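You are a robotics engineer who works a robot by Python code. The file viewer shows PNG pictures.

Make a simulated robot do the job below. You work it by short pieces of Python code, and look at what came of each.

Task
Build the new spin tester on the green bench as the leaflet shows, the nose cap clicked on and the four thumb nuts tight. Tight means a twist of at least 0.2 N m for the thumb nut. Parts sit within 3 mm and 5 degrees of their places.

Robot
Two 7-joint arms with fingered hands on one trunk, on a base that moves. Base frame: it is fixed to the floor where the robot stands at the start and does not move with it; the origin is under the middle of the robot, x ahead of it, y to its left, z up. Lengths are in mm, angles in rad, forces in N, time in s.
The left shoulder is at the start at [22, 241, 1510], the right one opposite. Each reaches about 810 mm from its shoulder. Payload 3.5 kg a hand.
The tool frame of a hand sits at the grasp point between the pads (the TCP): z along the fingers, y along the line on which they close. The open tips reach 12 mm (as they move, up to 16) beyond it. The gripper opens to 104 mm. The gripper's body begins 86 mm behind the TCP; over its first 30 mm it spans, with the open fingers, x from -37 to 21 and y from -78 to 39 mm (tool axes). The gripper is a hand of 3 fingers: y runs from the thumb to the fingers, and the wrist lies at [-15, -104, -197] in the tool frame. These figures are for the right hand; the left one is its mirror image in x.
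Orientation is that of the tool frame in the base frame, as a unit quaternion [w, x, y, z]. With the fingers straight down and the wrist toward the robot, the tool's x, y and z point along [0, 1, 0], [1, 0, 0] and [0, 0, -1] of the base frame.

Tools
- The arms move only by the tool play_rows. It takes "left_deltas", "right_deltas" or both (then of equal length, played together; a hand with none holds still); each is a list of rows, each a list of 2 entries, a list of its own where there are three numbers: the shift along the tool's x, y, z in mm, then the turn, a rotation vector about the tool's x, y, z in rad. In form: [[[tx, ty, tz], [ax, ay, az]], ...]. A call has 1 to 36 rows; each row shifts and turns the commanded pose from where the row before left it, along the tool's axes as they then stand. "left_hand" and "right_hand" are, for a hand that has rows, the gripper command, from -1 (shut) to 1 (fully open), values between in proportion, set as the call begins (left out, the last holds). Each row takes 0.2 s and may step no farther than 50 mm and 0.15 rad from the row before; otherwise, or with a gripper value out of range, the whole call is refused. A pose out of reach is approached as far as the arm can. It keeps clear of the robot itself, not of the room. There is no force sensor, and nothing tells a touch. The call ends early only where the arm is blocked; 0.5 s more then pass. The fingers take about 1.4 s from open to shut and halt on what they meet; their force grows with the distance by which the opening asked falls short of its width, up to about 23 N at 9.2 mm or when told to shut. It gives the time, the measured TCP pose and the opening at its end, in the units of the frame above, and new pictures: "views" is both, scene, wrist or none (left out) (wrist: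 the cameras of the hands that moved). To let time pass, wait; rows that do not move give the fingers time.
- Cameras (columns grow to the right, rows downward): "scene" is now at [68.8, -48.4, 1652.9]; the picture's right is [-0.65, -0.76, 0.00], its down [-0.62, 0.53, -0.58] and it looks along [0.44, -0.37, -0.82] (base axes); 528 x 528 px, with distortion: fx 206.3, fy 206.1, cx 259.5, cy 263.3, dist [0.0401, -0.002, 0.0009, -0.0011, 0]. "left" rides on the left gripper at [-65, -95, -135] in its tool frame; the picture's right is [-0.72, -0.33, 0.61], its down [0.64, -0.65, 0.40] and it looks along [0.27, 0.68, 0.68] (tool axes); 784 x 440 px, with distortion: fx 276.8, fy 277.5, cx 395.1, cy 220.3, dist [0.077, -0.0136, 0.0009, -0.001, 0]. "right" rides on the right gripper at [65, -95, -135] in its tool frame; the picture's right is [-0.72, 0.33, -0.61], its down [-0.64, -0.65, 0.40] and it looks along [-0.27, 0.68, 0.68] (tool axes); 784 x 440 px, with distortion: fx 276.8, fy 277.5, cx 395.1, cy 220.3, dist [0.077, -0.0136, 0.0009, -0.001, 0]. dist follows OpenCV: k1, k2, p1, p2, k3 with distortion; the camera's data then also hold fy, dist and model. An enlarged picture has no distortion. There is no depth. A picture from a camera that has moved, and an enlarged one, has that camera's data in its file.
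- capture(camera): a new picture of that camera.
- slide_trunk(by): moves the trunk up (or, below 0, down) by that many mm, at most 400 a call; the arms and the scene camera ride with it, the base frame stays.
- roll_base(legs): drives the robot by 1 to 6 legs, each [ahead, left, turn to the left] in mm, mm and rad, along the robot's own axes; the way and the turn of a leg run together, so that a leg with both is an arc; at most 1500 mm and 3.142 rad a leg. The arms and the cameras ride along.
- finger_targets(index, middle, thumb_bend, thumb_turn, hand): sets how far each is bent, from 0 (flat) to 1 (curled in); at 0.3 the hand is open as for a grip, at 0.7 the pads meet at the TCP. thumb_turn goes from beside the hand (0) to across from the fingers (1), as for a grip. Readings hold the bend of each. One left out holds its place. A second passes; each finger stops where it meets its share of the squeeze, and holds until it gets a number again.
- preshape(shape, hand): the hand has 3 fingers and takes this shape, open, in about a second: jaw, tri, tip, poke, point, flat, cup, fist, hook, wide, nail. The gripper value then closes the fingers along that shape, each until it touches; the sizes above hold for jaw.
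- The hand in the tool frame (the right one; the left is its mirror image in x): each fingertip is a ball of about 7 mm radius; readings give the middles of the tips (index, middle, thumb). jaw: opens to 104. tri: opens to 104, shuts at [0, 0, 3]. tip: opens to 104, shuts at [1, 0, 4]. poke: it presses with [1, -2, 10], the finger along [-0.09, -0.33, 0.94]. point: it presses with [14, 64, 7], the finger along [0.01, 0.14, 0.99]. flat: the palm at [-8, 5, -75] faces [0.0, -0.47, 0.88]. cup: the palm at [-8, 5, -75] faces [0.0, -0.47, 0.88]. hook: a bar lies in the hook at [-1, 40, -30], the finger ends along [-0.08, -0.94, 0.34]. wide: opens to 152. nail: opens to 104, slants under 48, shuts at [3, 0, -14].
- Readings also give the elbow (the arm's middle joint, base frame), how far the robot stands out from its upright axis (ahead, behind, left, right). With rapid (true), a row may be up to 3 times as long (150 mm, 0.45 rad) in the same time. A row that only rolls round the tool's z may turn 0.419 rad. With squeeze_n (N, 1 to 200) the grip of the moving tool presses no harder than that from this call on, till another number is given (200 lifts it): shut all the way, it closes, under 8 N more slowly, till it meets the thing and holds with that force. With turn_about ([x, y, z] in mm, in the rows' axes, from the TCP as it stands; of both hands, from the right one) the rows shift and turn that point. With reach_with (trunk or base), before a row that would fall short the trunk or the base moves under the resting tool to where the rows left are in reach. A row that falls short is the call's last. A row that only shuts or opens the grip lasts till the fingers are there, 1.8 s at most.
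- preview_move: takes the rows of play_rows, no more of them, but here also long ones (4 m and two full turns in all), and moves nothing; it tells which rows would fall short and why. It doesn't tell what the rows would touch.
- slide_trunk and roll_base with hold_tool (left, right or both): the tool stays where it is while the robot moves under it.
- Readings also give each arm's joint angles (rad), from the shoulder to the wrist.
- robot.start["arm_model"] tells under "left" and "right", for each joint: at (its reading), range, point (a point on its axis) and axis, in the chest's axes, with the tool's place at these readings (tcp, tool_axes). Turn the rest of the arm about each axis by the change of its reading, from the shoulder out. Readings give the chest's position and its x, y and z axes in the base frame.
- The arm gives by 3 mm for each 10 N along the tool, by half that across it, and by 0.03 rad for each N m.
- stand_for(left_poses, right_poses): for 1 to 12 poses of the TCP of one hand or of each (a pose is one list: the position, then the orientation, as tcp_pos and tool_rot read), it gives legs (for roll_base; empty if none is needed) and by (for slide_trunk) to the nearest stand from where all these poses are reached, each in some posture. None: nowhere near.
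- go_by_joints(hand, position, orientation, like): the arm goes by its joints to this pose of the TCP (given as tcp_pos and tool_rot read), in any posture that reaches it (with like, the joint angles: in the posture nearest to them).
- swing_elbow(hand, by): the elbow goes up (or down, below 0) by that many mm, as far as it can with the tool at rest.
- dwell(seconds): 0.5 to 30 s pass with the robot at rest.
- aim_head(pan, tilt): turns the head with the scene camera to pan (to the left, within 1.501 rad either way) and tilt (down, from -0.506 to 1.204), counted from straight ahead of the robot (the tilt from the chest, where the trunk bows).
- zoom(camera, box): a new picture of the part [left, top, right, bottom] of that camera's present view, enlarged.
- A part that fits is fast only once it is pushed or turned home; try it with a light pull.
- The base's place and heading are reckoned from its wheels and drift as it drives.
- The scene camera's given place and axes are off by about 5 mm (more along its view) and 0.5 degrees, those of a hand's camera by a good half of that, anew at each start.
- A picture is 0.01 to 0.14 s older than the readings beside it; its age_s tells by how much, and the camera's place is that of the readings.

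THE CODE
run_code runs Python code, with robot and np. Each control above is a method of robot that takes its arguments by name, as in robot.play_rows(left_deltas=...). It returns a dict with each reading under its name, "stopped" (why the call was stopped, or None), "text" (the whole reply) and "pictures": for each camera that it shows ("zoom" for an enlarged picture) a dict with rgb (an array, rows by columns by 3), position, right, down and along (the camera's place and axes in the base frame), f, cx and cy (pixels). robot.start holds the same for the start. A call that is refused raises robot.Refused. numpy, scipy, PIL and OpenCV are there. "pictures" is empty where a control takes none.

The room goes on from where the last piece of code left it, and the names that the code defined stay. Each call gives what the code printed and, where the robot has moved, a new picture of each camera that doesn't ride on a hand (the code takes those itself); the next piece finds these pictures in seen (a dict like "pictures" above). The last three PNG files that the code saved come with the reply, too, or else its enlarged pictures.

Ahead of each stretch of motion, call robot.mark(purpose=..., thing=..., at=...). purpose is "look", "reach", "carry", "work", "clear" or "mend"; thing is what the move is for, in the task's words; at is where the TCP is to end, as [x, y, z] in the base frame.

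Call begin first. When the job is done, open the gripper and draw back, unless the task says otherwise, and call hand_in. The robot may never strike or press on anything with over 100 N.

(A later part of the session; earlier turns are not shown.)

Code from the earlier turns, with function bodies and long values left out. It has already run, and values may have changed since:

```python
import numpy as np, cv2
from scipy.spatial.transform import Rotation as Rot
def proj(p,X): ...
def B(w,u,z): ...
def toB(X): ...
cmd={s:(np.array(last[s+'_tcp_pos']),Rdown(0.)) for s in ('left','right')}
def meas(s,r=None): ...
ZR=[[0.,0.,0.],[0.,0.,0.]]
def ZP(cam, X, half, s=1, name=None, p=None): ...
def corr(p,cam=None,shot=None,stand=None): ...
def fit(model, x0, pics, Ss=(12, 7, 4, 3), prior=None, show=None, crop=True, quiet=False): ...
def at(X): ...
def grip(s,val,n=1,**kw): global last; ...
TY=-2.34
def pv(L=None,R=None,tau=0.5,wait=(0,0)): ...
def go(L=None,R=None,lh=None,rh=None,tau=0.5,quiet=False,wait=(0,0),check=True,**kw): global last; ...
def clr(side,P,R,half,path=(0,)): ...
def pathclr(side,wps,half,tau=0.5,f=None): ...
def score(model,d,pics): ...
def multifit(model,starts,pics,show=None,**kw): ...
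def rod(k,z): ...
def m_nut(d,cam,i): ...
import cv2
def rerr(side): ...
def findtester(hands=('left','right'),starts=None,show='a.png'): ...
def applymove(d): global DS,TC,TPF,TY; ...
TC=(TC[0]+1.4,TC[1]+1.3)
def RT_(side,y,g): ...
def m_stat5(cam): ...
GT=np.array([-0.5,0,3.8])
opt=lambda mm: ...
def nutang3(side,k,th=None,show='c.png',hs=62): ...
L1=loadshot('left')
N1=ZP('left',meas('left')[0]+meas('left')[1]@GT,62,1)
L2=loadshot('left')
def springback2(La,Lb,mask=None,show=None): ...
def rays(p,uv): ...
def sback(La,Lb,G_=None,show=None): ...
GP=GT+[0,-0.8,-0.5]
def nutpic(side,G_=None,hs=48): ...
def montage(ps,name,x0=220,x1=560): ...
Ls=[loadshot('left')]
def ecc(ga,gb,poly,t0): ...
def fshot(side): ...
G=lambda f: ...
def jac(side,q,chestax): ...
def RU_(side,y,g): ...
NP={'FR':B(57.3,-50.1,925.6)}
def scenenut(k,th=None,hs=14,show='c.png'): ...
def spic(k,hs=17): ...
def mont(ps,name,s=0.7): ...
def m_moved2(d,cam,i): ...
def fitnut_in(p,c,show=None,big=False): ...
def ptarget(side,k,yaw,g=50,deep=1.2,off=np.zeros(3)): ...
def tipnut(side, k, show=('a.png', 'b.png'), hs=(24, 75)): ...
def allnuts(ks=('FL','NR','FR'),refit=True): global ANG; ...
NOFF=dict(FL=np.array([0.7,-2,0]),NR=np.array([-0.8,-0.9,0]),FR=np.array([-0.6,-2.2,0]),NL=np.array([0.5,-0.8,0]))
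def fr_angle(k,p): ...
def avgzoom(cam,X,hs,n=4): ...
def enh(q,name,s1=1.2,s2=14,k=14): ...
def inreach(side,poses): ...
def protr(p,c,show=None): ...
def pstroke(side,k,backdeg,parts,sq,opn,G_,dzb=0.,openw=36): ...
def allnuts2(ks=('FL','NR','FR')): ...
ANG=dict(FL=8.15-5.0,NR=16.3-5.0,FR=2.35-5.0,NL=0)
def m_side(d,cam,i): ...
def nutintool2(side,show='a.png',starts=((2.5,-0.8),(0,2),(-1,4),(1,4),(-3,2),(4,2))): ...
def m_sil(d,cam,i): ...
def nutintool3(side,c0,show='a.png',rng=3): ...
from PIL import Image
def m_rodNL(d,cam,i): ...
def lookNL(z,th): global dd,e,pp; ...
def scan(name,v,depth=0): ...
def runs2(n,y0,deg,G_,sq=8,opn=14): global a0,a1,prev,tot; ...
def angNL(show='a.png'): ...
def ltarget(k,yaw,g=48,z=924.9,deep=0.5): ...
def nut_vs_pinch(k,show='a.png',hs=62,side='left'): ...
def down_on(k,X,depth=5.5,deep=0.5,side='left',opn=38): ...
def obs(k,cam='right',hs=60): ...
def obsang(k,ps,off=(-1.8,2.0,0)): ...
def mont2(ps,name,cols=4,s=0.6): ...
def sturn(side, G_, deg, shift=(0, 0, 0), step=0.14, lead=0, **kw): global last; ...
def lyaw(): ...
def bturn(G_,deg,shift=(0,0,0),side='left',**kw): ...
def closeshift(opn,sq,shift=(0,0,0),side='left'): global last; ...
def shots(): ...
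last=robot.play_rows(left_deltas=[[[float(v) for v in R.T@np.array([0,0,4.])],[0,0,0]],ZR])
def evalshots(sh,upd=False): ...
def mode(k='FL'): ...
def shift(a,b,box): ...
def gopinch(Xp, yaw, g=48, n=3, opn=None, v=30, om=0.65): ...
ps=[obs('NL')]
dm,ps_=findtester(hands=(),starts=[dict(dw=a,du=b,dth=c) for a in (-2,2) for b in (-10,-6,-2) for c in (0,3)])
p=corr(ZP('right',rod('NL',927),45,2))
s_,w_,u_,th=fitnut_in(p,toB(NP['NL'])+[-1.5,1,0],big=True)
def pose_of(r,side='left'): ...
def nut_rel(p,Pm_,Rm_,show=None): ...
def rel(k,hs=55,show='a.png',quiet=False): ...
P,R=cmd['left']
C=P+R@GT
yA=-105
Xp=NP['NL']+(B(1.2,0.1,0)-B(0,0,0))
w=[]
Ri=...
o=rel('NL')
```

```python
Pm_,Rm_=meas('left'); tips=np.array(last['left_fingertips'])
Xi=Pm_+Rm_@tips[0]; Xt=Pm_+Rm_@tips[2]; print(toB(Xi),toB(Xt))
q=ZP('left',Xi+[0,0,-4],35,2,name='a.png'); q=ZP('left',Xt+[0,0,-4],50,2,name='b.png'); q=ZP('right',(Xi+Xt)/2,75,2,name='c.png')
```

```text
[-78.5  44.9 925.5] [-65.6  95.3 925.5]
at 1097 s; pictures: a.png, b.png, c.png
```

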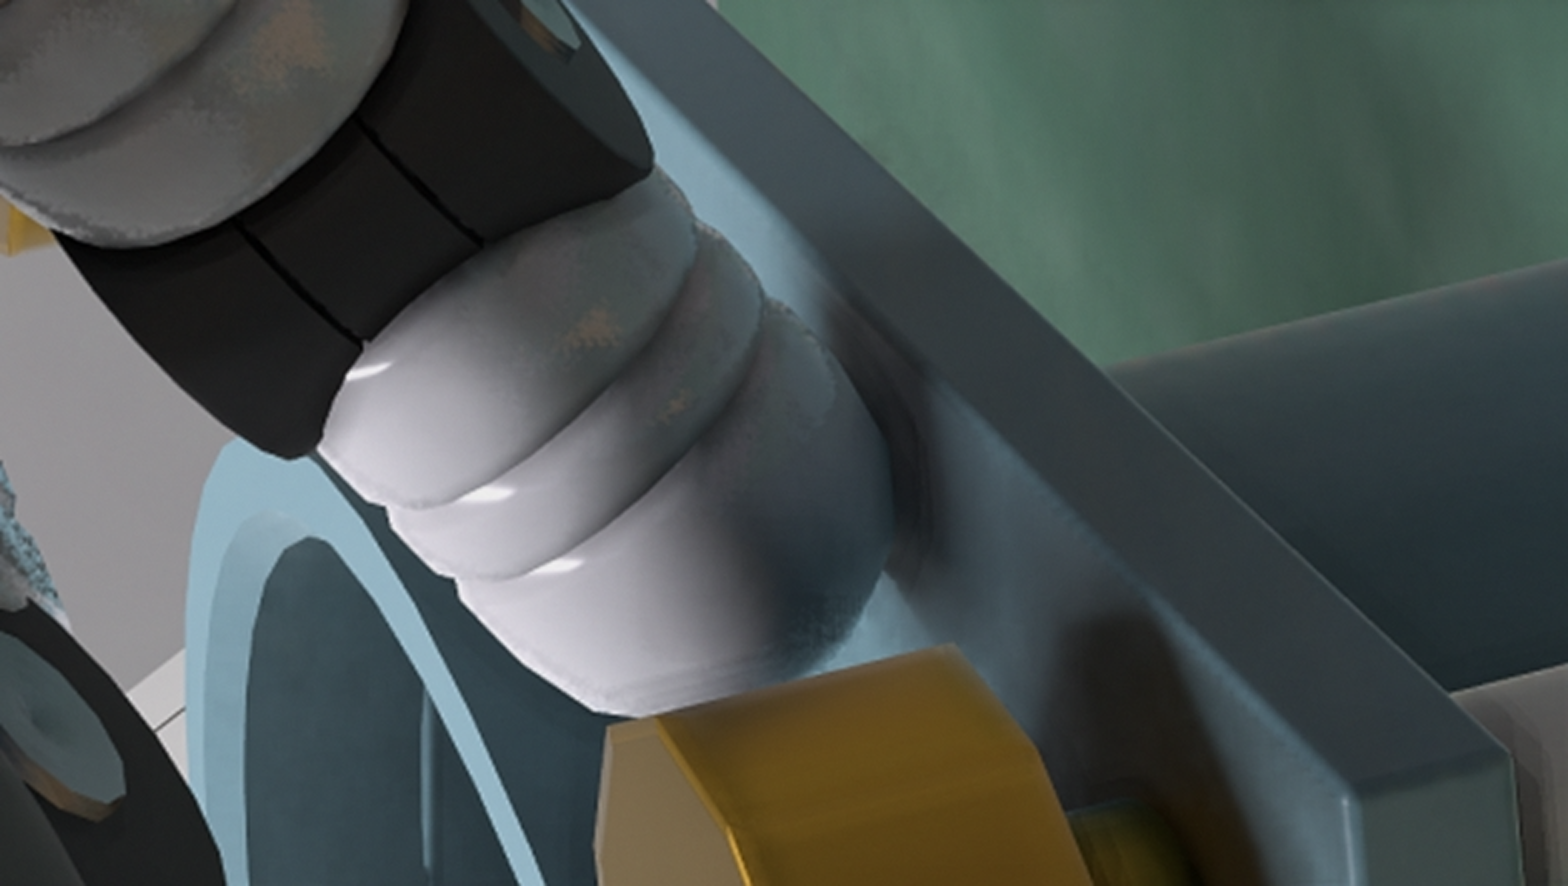

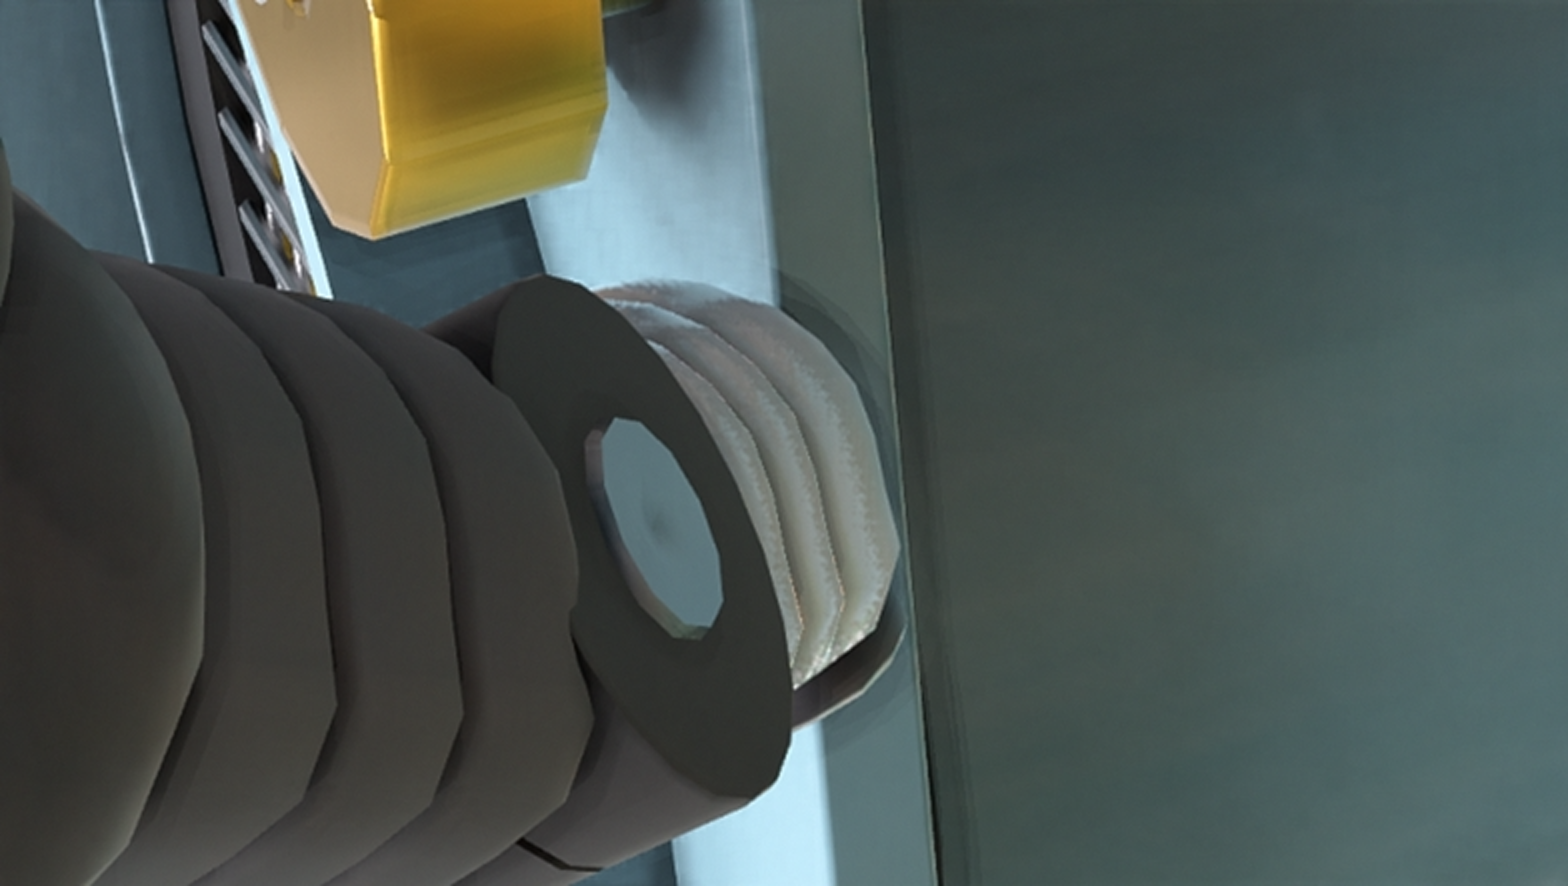

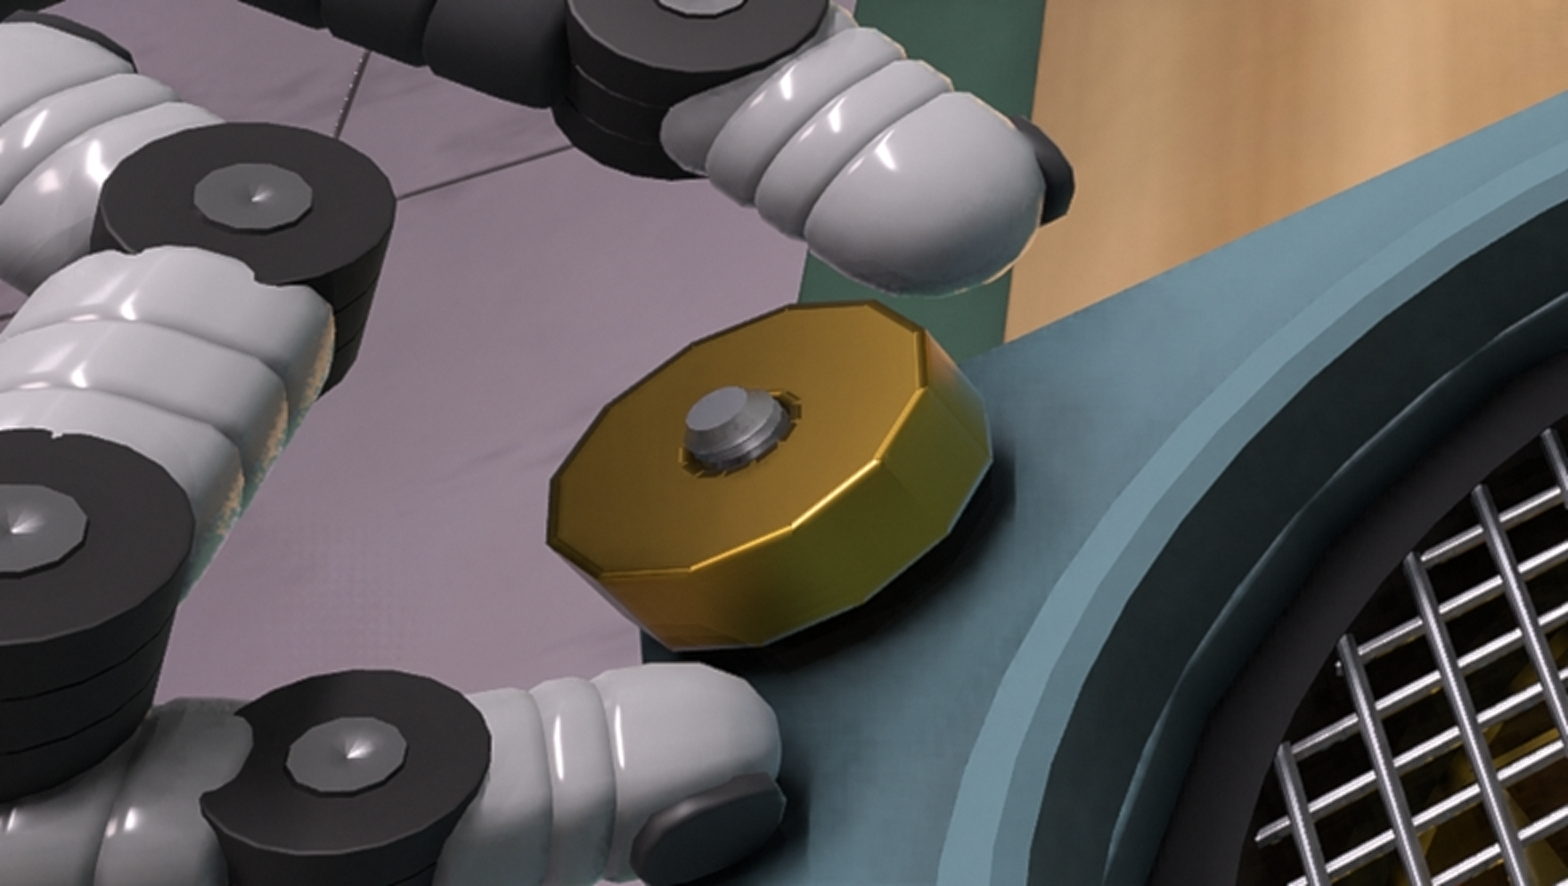

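```python
def nudge(dv,opn=None,**kw):
    global last
    P,R=cmd['left']; dv=np.array(dv,float)
    a=dict(left_deltas=[[[float(v) for v in R.T@dv],[0,0,0]],ZR])
    if opn is not None: a['left_hand']=opt(opn)
    last=robot.play_rows(**a,**kw); cmd['left']=(P+dv,R); print(last['left_width'],end=' '); rerr('left')
nudge([0,0,2.4]+o['h']*0.2)
o=rel('NL'); print('mode',mode())
```

```text
38.1 err tool [-4.   0.1 -0.7] rot [ 0.8  5.9 -1.2] tips [[-0.5, 26.9, 4.7], [9.5, -2.9, -47.3], [0.1, -26.9, 3.8]] [0.55, 0.93, 0.55, 1.0] t 1097.2
score 0.71 nut at [-74.3  70.7 931.1] | deep -0.6, nut toward index -0.5, depth 5.2 | angle 10.9
mode 2.45
at 1097 s; pictures: scene, a.png
```

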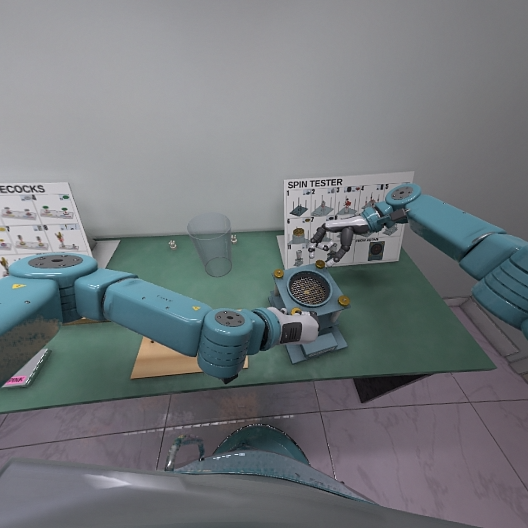

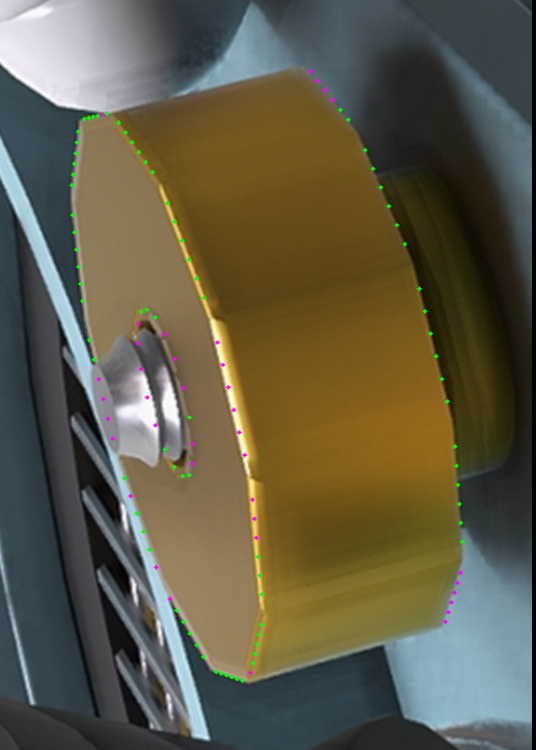

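```python
nudge([0,0,1.6]+o['h']*0.6)
o=rel('NL'); print('mode',mode())
```

```text
38.1 err tool [-2.6 -0.1 -1. ] rot [ 0.8  5.9 -1.2] tips [[-0.5, 26.9, 4.7], [9.5, -2.9, -47.3], [0.1, -26.9, 3.8]] [0.55, 0.93, 0.55, 1.0] t 1097.7
score 0.73 nut at [-74.7  69.7 931.8] | deep 0.8, nut toward index 0.8, depth 3.0 | angle 11.3
mode 2.43
at 1098 s; pictures: scene, a.png
```

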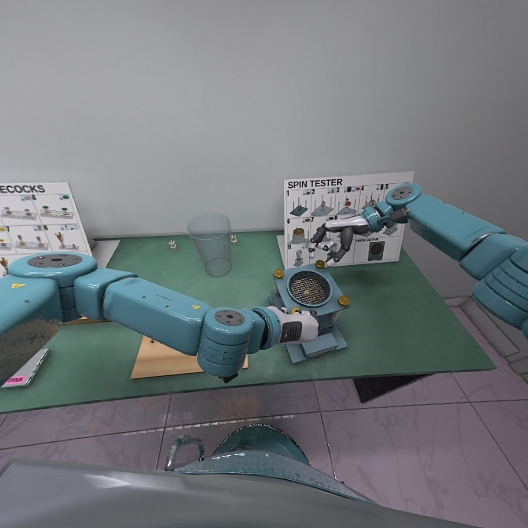

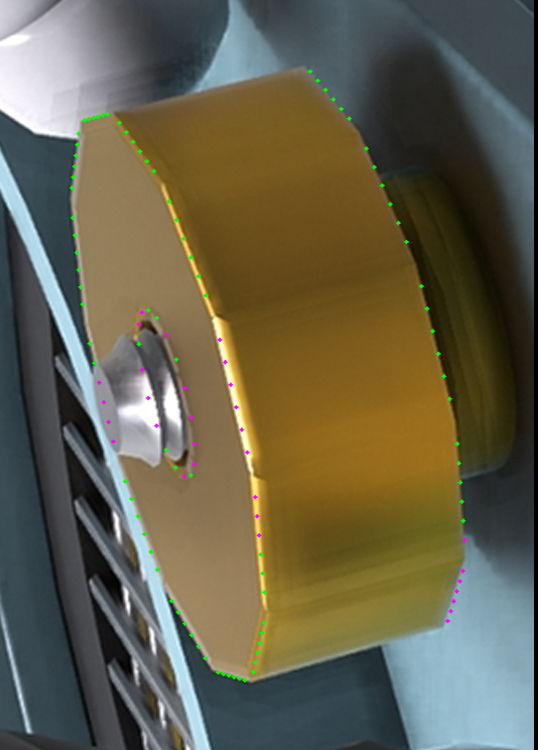

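```python
robot.mark(purpose='work',thing='near-left thumb nut: tighten',at=at(cmd['left'][0]))
R=cmd['left'][1]; ps=[obs('NL')]
nudge(R@np.array([-2.6,0.6,0.6]),opn=4,squeeze_n=12); ps.append(obs('NL'))
print('mode',mode()); o=rel('NL',hs=70)
obsang('NL',ps); mont2(ps,'b.png',cols=2,s=1)
```

```text
20.4 err tool [-2.2  1.4 -0.9] rot [-4.7  2.8 -1.1] tips [[-1.3, 17.5, 5.5], [8.1, -3.8, -46.6], [-0.1, -19.0, 3.0]] [0.61, 0.93, 0.61, 1.0] t 1098.6
mode 2.76
score 0.67 nut at [-73.7  69.5 931.6] | deep -1.1, nut toward index -1.4, depth 5.0 | angle 11.3
[(0.75, -74.8, 70.1, 11.7), (0.7, -74.8, 69.8, 11.4)]
at 1099 s; pictures: scene, a.png, b.png
```

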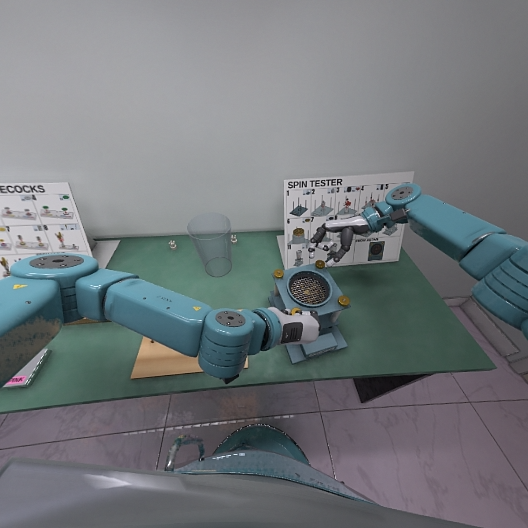

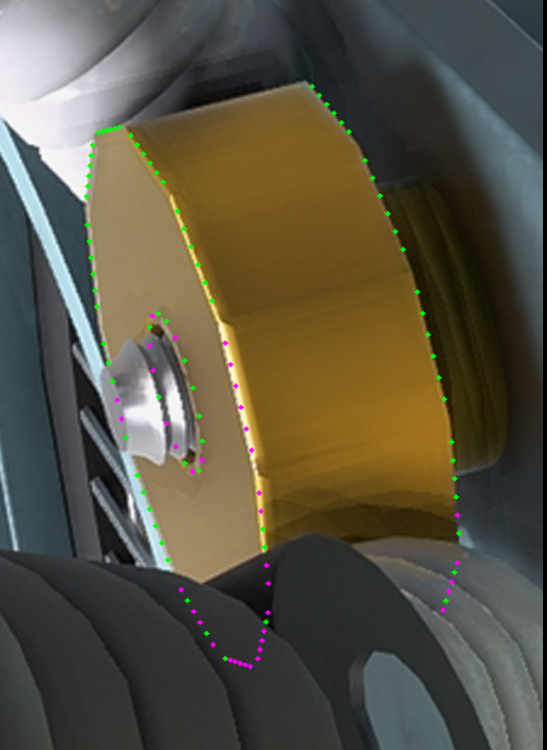

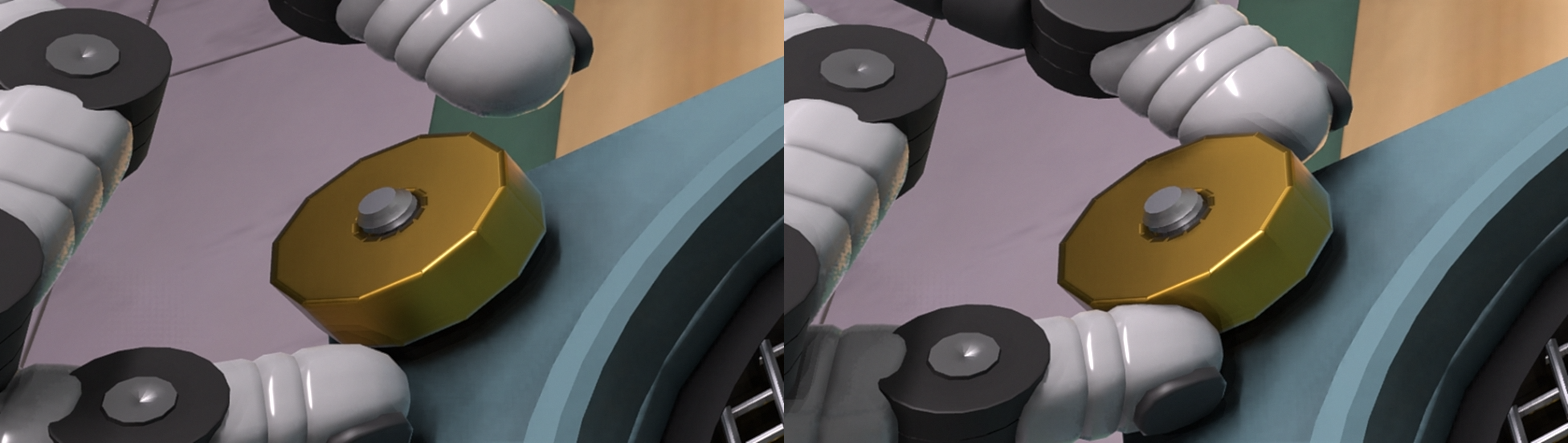

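```python
R=cmd['left'][1]
grip('left',opt(33),1)
nudge(R@np.array([2.7,-0.9,-0.5]))
o=rel('NL'); print('mode',mode())
if 2.2<o['depth']<3.8 and abs(o['deep'])<1.6:
    ps=[obs('NL')]
    grip('left',opt(4),1,squeeze_n=12); rerr('left'); ps.append(obs('NL'))
    print('mode',mode()); o=rel('NL',hs=70)
    obsang('NL',ps); mont2(ps,'b.png',cols=2,s=1)
```

```text
left width 31.0 tips [[-0.7, 18.0, 2.7], [7.6, -0.9, -44.9], [0.0, -23.2, 3.4]] bend [0.61, 0.91, 0.58, 1.0] t 1099.4 None
33.3 err tool [-3.7  0.6  0.4] rot [-1.5  4.7 -1.8] tips [[0.7, 23.4, 4.3], [9.3, -3.3, -47.2], [0.0, -23.2, 3.4]] [0.57, 0.93, 0.58, 1.0] t 1100.0
score 0.73 nut at [-73.8  70.7 931.3] | deep 0.7, nut toward index -0.9, depth 4.3 | angle 11.9
mode 2.44
at 1100 s; pictures: scene, a.png
```

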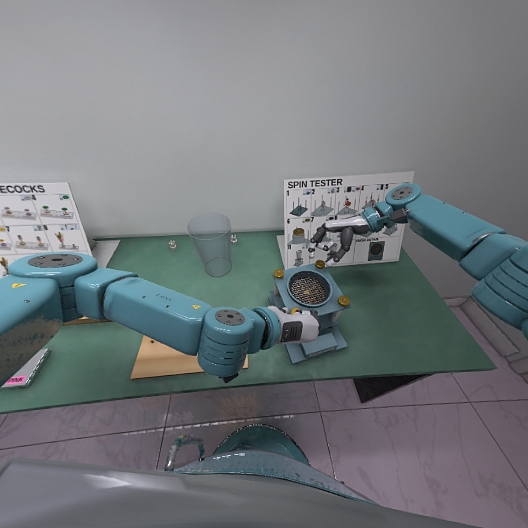

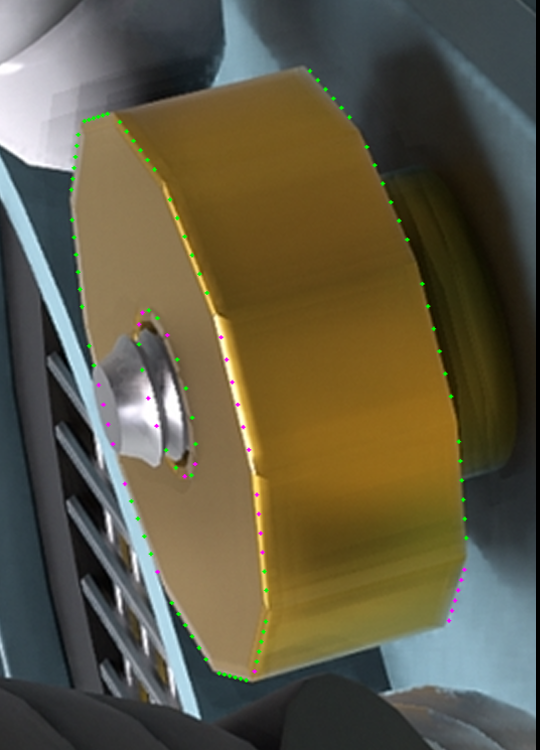

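```python
ps=[obs('NL')]
nudge([0,0,0.6],opn=4,squeeze_n=12); ps.append(obs('NL'))
print('mode',mode()); o=rel('NL',hs=70)
obsang('NL',ps); mont2(ps,'b.png',cols=2,s=1)
```

```text
21.6 err tool [-4.1  0.8  1.2] rot [-1.5  4.7 -1.8] tips [[-0.1, 17.2, 3.8], [9.2, -2.9, -51.0], [-0.6, -16.0, 1.7]] [0.62, 0.96, 0.62, 1.0] t 1101.4
mode 2.71
score 0.57 nut at [-74.1  70.9 931.1] | deep 1.3, nut toward index -1.2, depth 4.3 | angle 11.4
[(0.7, -74.9, 70.1, 11.6), (0.67, -74.7, 69.7, 10.7)]
at 1101 s; pictures: scene, a.png, b.png
```

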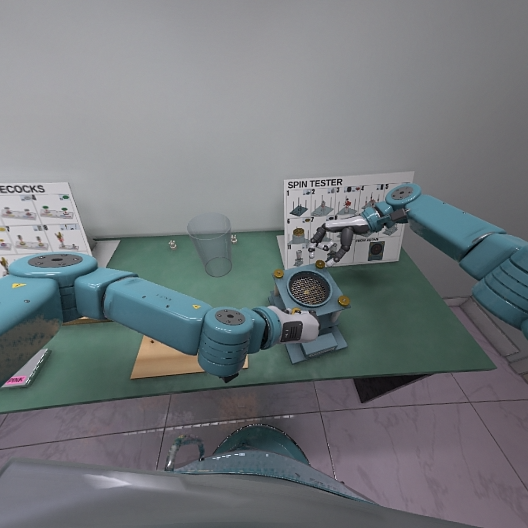

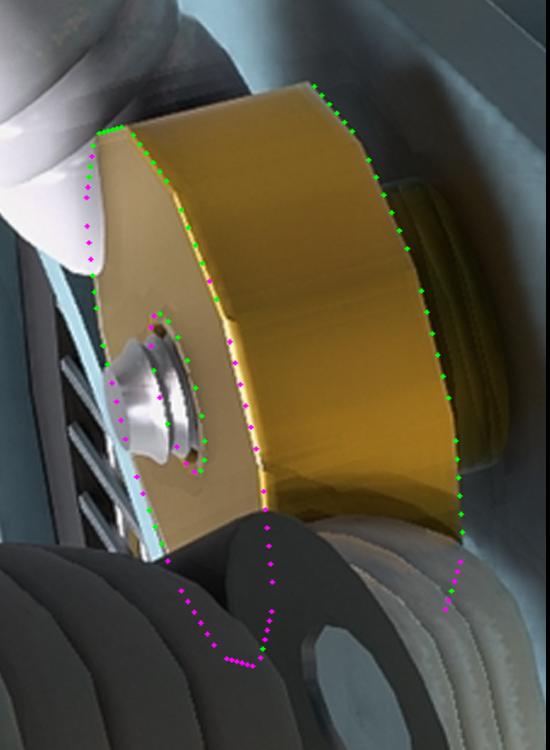

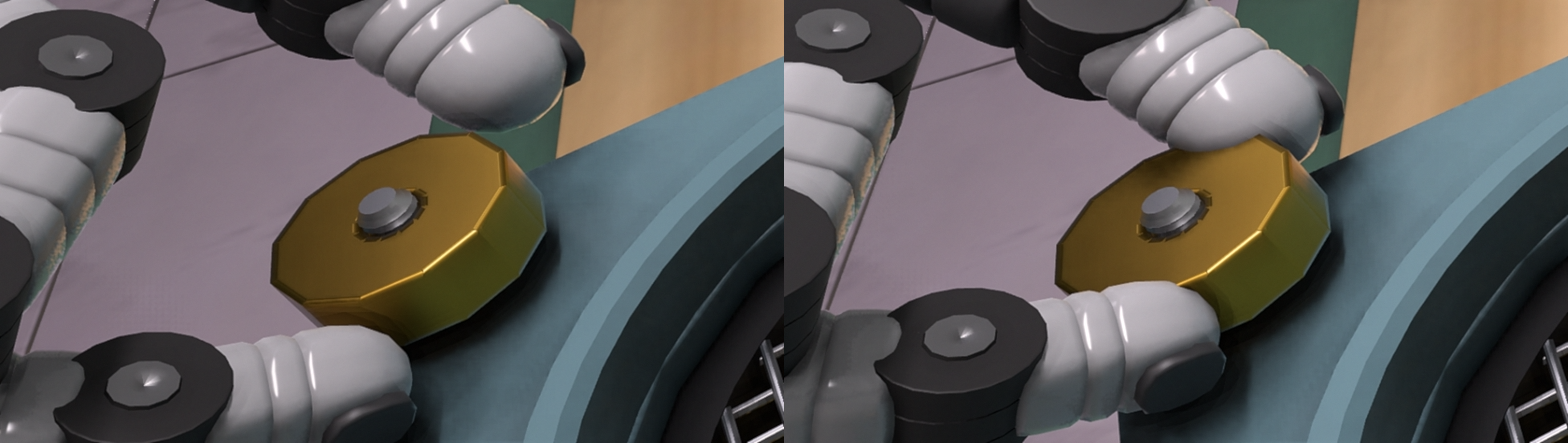

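```python
def release(opn=35,back=0.85):
    # open while taking up most of the arm's deflection, so that the hand does not spring against the nut
    global last
    P,R=cmd['left']; Pm_,Rm_=meas('left'); e=(Pm_-P)-R@E0; e=e*back if np.linalg.norm(e)>3 else e*0
    last=robot.play_rows(left_deltas=[[[float(v) for v in R.T@e],[0,0,0]],ZR,ZR],left_hand=opt(opn)); cmd['left']=(P+e,R); print('released',e.round(1),end=' '); rerr('left')
E0=np.array([-2.2,0.5,-0.5])
ps=[obs('NL')]
grip('left',-1,1,squeeze_n=200); rerr('left'); ps.append(obs('NL'))
for i in range(3):
    bturn(GP,17,(0.0,-1.1,-0.8),step=0.13); ps.append(obs('NL'))
    Pm_,Rm_=meas('left')
    if np.linalg.norm(Pm_-cmd['left'][0]-cmd['left'][1]@E0)>8: print('pushed off'); break
release(); ps.append(obs('NL'))
o=obsang('NL',ps,off=(-1.4,0.5,0)); mont2(ps,'b.png',cols=3,s=0.75)
print([protr(p,np.array([oo[1],oo[2],0]))[0] for p,oo in zip(ps,o)])
o=rel('NL'); print('mode',mode())
```

```text
left width 19.7 tips [[-2.0, 16.6, 4.2], [8.3, -2.8, -58.7], [-0.5, -16.0, 2.9]] bend [0.62, 1.0, 0.63, 1.0] t 1102.1 None
err tool [-1.3  0.7  0.6] rot [-4.   5.4 -0.8] tips [[-2.0, 16.6, 4.2], [8.3, -2.8, -58.7], [-0.5, -16.0, 2.9]] [0.62, 1.0, 0.63, 1.0] t 1102.1
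19.8 err tool [-0.8 -0.3  0.7] rot [-2.9 -3.2  9.1] tips [[-1.7, 18.2, 4.5], [8.7, -2.0, -58.9], [-4.6, -15.6, 1.8]] [0.61, 1.0, 0.63, 1.0] t 1103.4
18.7 err tool [-0.6 -0.5  3.2] rot [-4.3  2.1 12.5] tips [[0.0, 17.3, 3.7], [8.7, -2.0, -58.9], [-0.5, -13.4, 1.9]] [0.62, 1.0, 0.63, 1.0] t 1104.5
17.2 err tool [2.9 2.1 6.1] rot [-3.4  1.   5.7] tips [[-1.0, 13.2, 3.2], [8.7, -2.0, -58.9], [3.6, -11.4, 0.8]] [0.66, 1.0, 0.64, 1.0] t 1105.7
pushed off
released [-0.3 -7.2 -0.5] err tool [-3.2  2.6  0.4] rot [ 1.2 -0.3 -1.3] tips [[0.7, 25.8, 4.0], [7.9, -4.0, -51.8], [-0.6, -26.6, 3.1]] [0.56, 0.96, 0.55, 1.0] t 1106.9
[(0.67, -74.7, 69.7, 11.0), (0.62, -74.7, 69.8, 9.8), (0.62, -74.5, 69.9, 11.5), (0.51, -75.9, 71.1, 28.6), (0.52, -75.7, 70.8, 10.6), (0.62, -76.0, 72.3, 11.8)]
[2.5, 2.51, 2.52, 2.53, 2.55, 2.63]
score 0.66 nut at [-73.1  68.6 930.5] | deep 7.5, nut toward index -3.6, depth 5.4 | angle 11.5
mode 2.82
at 1111 s; pictures: scene, b.png, a.png
```

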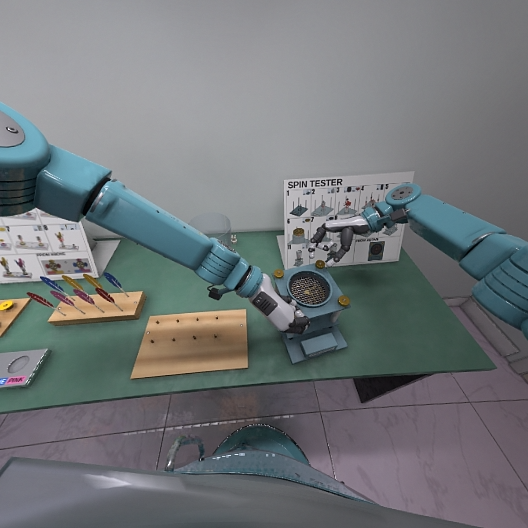

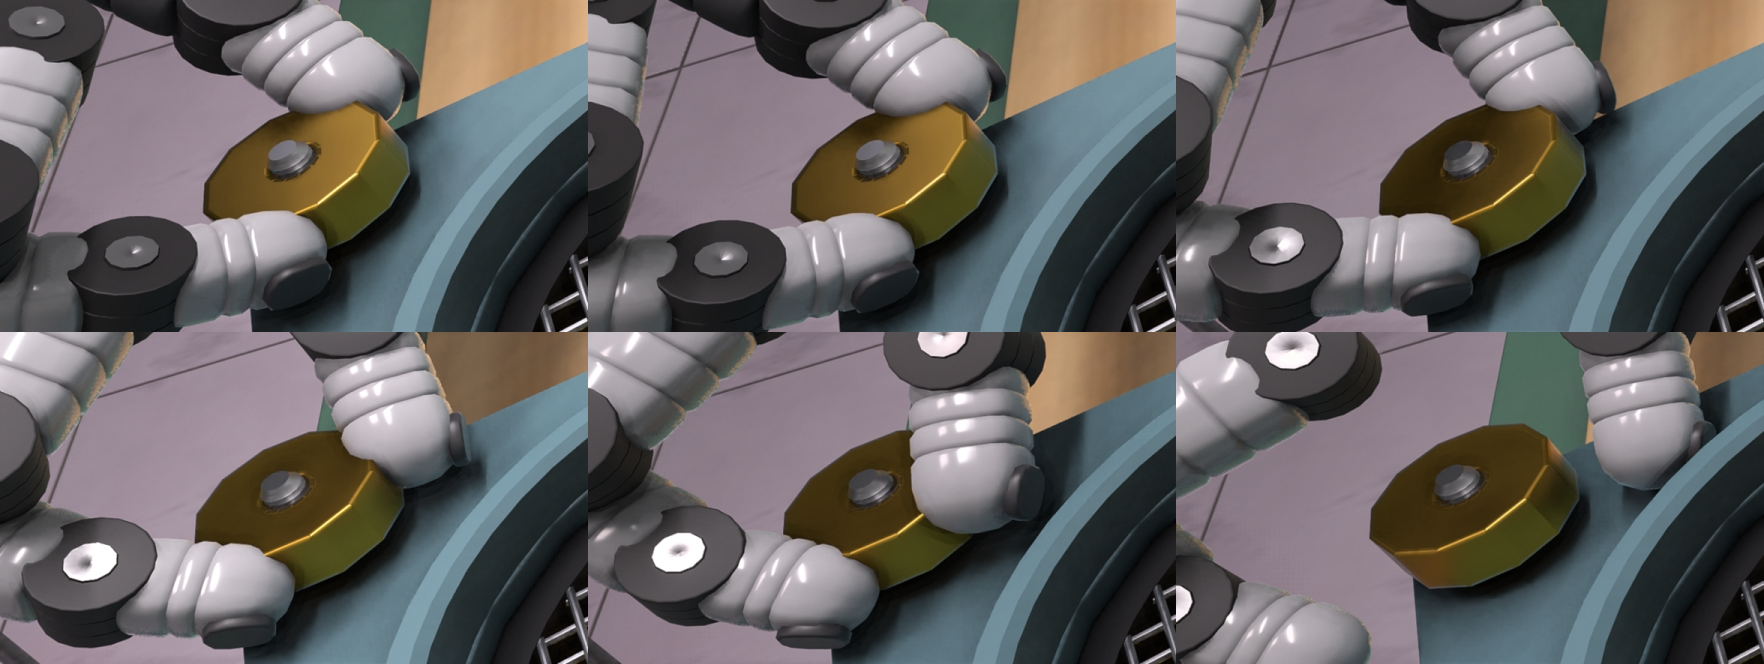

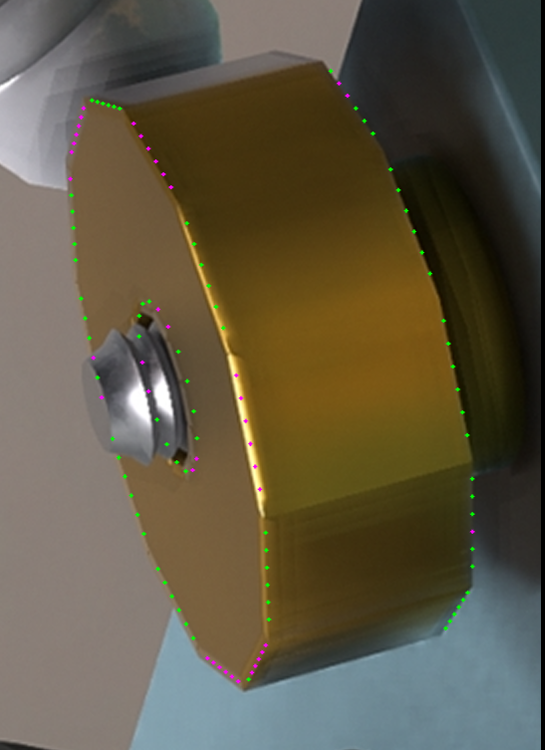

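```python
robot.mark(purpose='clear',thing='near-left thumb nut',at=at(cmd['left'][0]+[0,0,30]))
P,R=cmd['left']; h=o['h']
go([(P+[0,0,10]-h*3,R,50),(P+[0,0,30]-h*4,R,60)],None,tau=0.2,quiet=True); rerr('left')
oo=evalshots(shots(),upd=True)
p=corr(ZP('right',rod('NL',927),45,2)); s_,w_,u_,th=fitnut_in(p,toB(NP['NL'])+[-1.5,1,0],big=True); print(s_,w_,u_,(th-TY)%30,protr(p,np.array([w_,u_,0])))
dm,ps_=findtester(hands=(),starts=[dict(dw=0,du=0,dth=0)])
```

```text
4 rows: ['every row is in reach']
err tool [-3.7  1.3  0.8] rot [ 1.7  0.4 -0.1] tips [[0.7, 25.8, 4.0], [9.0, -3.8, -46.4], [0.1, -26.2, 2.6]] [0.56, 0.93, 0.56, 1.0] t 1111.8
FL (43.8,93.7) s0.71 ang 11.5 (+0.4) pr 2.44 | NR (-49.4,-48.1) s0.66 ang 1.6 (+0.6) pr 2.29 | FR (68.0,-23.7) s0.64 ang 14.6 (+1.0) pr 2.34 | NL (-77.7,68.2) s0.17 ang 1.0 (-10.2) pr 2.89 heading 11.7
0.58 -75.9 72.7 11.64727877653726 (2.32, 0.73, 13.05, 22.9)
0.734 {'dw': 0.3, 'du': -0.2, 'dth': 0.1}
at 1112 s; pictures: scene, a.png
```

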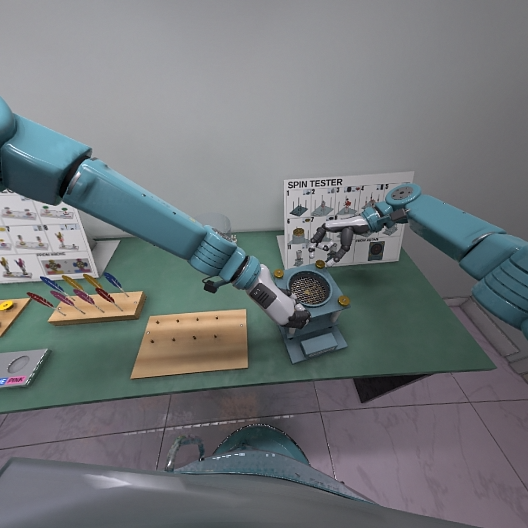

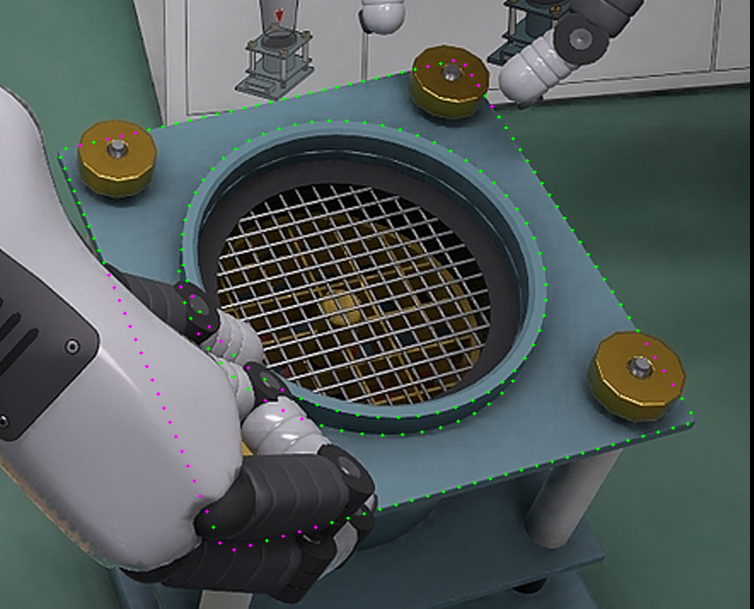

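```python
def topview(p,c,z=930.2,R=14,n=420):
    g=np.linspace(-R,R,n); U,W=np.meshgrid(-g,-g); X=np.array([B(c[0],c[1],z)])+W.reshape(-1,1)*(B(1,0,0)-B(0,0,0))+U.reshape(-1,1)*(B(0,1,0)-B(0,0,0))
    uv=proj(p,X).reshape(n,n,2).astype(np.float32); return cv2.remap(p['rgb'],uv[...,0],uv[...,1],cv2.INTER_CUBIC)
def enh(im):
    g=cv2.cvtColor(im,cv2.COLOR_RGB2GRAY).astype(np.float32); d=(cv2.GaussianBlur(g,(0,0),2.5)-cv2.GaussianBlur(g,(0,0),16))/(cv2.GaussianBlur(g,(0,0),16)+5)
    return np.dstack([np.clip(128+d*3500,0,255).astype(np.uint8)]*3)
o_=obsang('NL',ps,off=(-1.4,0.5,0))
ims=[topview(p_,(q_[1],q_[2])) for p_,q_ in zip(ps,o_)]
sel=[0,2,3,5]
Image.fromarray(np.vstack([np.hstack([ims[i] for i in sel]),np.hstack([enh(ims[i]) for i in sel])])).save('a.png')
```

```text
[(0.67, -74.7, 69.7, 11.0), (0.62, -74.7, 69.8, 9.8), (0.62, -74.5, 69.9, 11.5), (0.51, -75.9, 71.1, 28.6), (0.52, -75.7, 70.8, 10.6), (0.62, -76.0, 72.3, 11.8)]
at 1112 s; pictures: a.png
```

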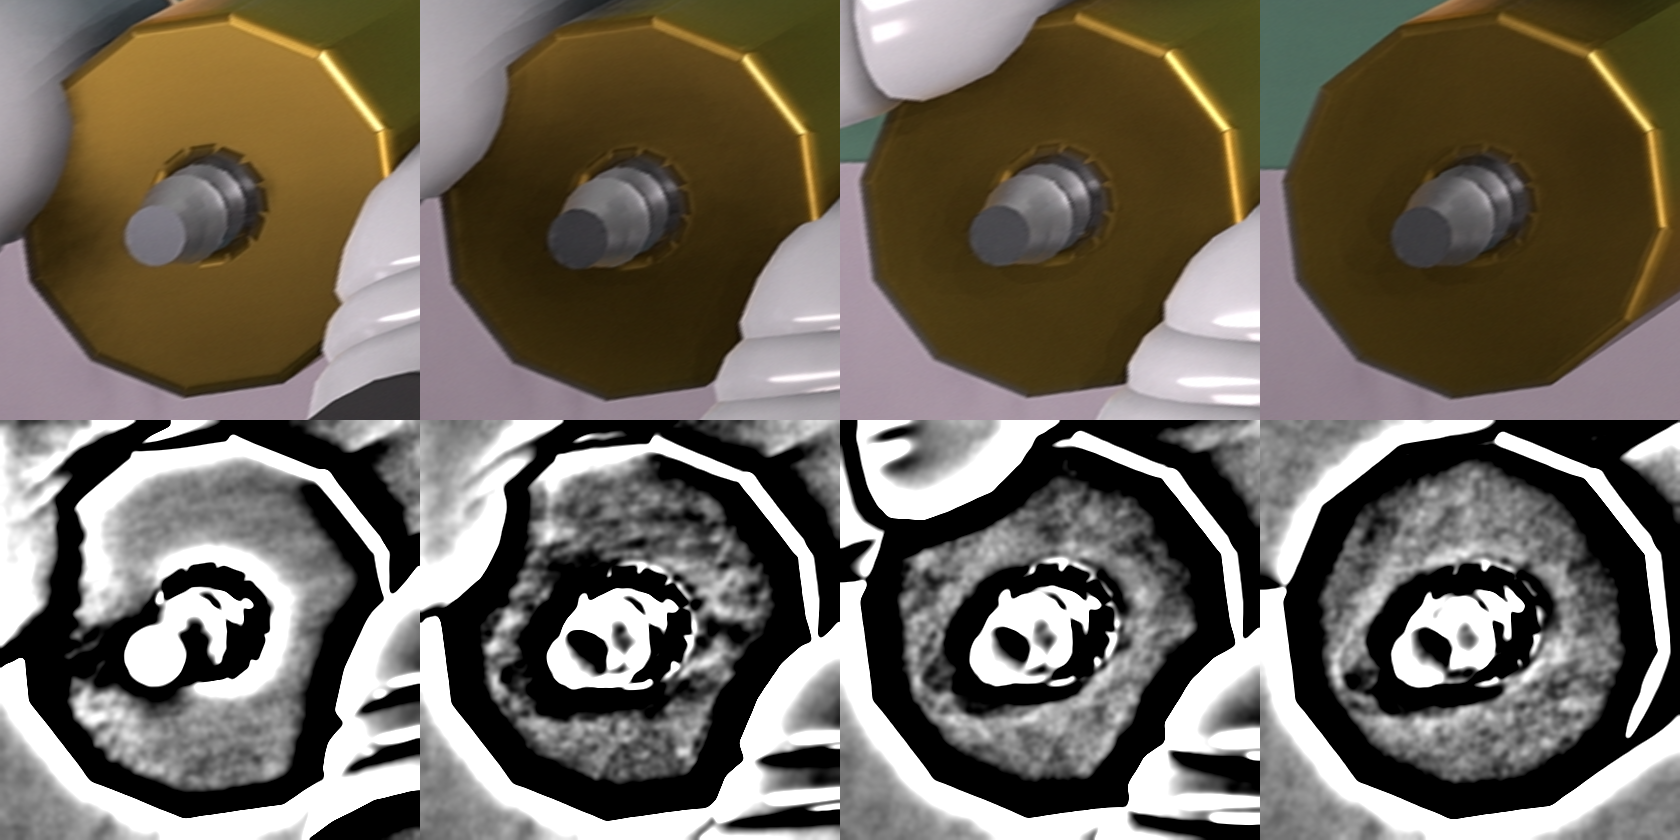

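```python
ANG['NL']=11.5
P,R=cmd['left']; Pm_,Rm_=meas('left'); cmd['left']=(P+0.7*(Pm_-P),R); E0=np.zeros(3)
P,R=cmd['left']; C=P+R@GT
yB=-108
Xp=np.r_[NP['NR'][:2],926.2]; RtB=RT_('left',yB,48)
w=[((C+Xp)/2+[0,0,20]-RT_('left',-132,48)@GT,RT_('left',-132,48),120,0.65),(Xp+[0,0,26]-RtB@GT,RtB,100,0.65)]
Pr,Rr=cmd['right']; wr=[(Pr+(B(-50,-135,25)-B(0,0,0)),Rr,130,0.6)]
ok=pv(w,wr); pathclr('left',w,19); pathclr('right',wr,19)
for y in (-50,-56,-62,-100,-108,-116):
    Pt,Rt=ltarget('NR',y,z=926.2); c=clr('left',Pt,Rt,18); c={kk:v for kk,v in c.items() if kk not in ('NR','cNR')}; print(y,sorted([(v[0],kk,v[1]) for kk,v in c.items()])[:3])
```

```text
9 rows: ['every row is in reach']
9 {'FL': (92.0, 't2', 0), 'FR': (103.2, 't3', 8), 'NL': (19.0, 't3', 0), 'NR': (13.3, 'i3', 7), 'tube': (171.4, 'cam', 0), 'duct': (43.5, 't3', 7), 'mesh': (35.2, 't3', 8), 'sFR': (103.4, 't3', 8), 'sNR': (29.6, 'i3', 7), 'sFL': (95.6, 't3', 0), 'sNL': (33.7, 'i3', 0), 'f1': (294.1, 'cam', 0), 'f2': (282.4, 'cam', 0), 'top': (20.2, 't3', 7), 'cFL': (85.8, 't2', 0), 'cFR': (94.0, 't3', 8), 'cNL': (26.4, 'i3', 0), 'cNR': (23.0, 'i3', 8), 'plate': (27.4, 't3', 8), 'fan': (96.9, 't3', 8)}
9 {'FL': (96.9, 'i3', 0), 'FR': (5.5, 'm3', 1), 'NL': (156.0, 't3', 0), 'NR': (84.4, 't3', 2), 'tube': (240.3, 'i2', 0), 'duct': (47.7, 't3', 0), 'mesh': (39.7, 't3', 0), 'sFR': (22.6, 'm3', 0), 'sNR': (88.1, 't3', 2), 'sFL': (97.5, 'i3', 0), 'sNL': (154.8, 't3', 0), 'f1': (534.1, 'i3', 0), 'f2': (534.6, 'i3', 0), 'top': (27.1, 't3', 0), 'cFL': (87.6, 'i3', 0), 'cFR': (15.6, 'm3', 0), 'cNL': (146.3, 't3', 0), 'cNR': (77.3, 't3', 2), 'plate': (22.9, 'm3', 0), 'fan': (99.9, 't3', 0)}
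-50 [(3.3, 'plate', 't3'), (6.8, 'sNR', 'i3'), (16.5, 'top', 't3')]
-56 [(2.4, 'plate', 't3'), (6.8, 'sNR', 'i3'), (14.7, 'top', 't3')]
-62 [(1.8, 'plate', 't3'), (6.8, 'sNR', 'i3'), (12.9, 'top', 't3')]
-100 [(1.4, 'plate', 't3'), (3.7, 'top', 't3'), (6.6, 'sNR', 'i3')]
-108 [(1.4, 'plate', 't3'), (2.5, 'top', 't3'), (6.6, 'sNR', 'i3')]
-116 [(1.4, 'plate', 't3'), (1.4, 'top', 't3'), (6.6, 'sNR', 'i3')]
at 1112 s; pictures: scene
```

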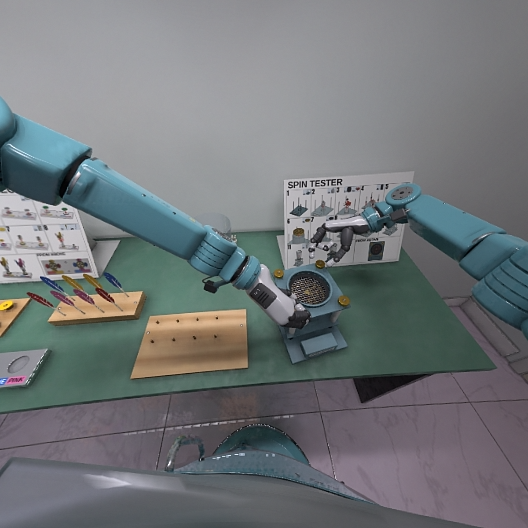

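```python
yB=-98; RtB=RT_('left',yB,48)
w=[((C+Xp)/2+[0,0,22]-RT_('left',-127,48)@GT,RT_('left',-127,48),120,0.65),(Xp+[0,0,26]-RtB@GT,RtB,100,0.65)]
wr=[(Pr+(B(-4,-14,18)-B(0,0,0)),Rr,90,0.6),(Pr+(B(-50,-135,28)-B(0,0,0)),Rr,130,0.6)]
robot.mark(purpose='reach',thing='near-right thumb nut',at=at(NP['NR']))
go(w,wr,tau=0.3,quiet=True,lh=opt(36)); rerr('left'); print(last['left_joint angles'])
CAL={}
def cal(k,tag):
    o=rel(k,hs=50); P,R=cmd['left']; Pm_,Rm_=meas('left')
    # commanded pinch point that would put the pinch on the nut's axis at its top
    CAL[k,tag]=(P+R@GT)+(o['X']-(Pm_+Rm_@GT)); print('commanded point for the top centre',toB(CAL[k,tag]).round(1)); return o
o=cal('NR','B')
```

```text
10 rows: ['every row is in reach']
err tool [ 0.7  2.  -0.9] rot [-0.1  3.8 -1.6] tips [[0.7, 25.8, 4.0], [9.0, -3.8, -46.4], [0.1, -26.2, 2.6]] [0.56, 0.93, 0.56, 1.0] t 1114.3
[1.347, 0.0, -1.676, 1.854, 0.258, -1.185, 0.244]
score 0.75 nut at [-49.6 -47.3 931.6] | deep 0.1, nut toward index -2.8, depth -21.7 | angle 1.4
commanded point for the top centre [-49.1 -45.4 930.5]
at 1114 s; pictures: scene, a.png
```

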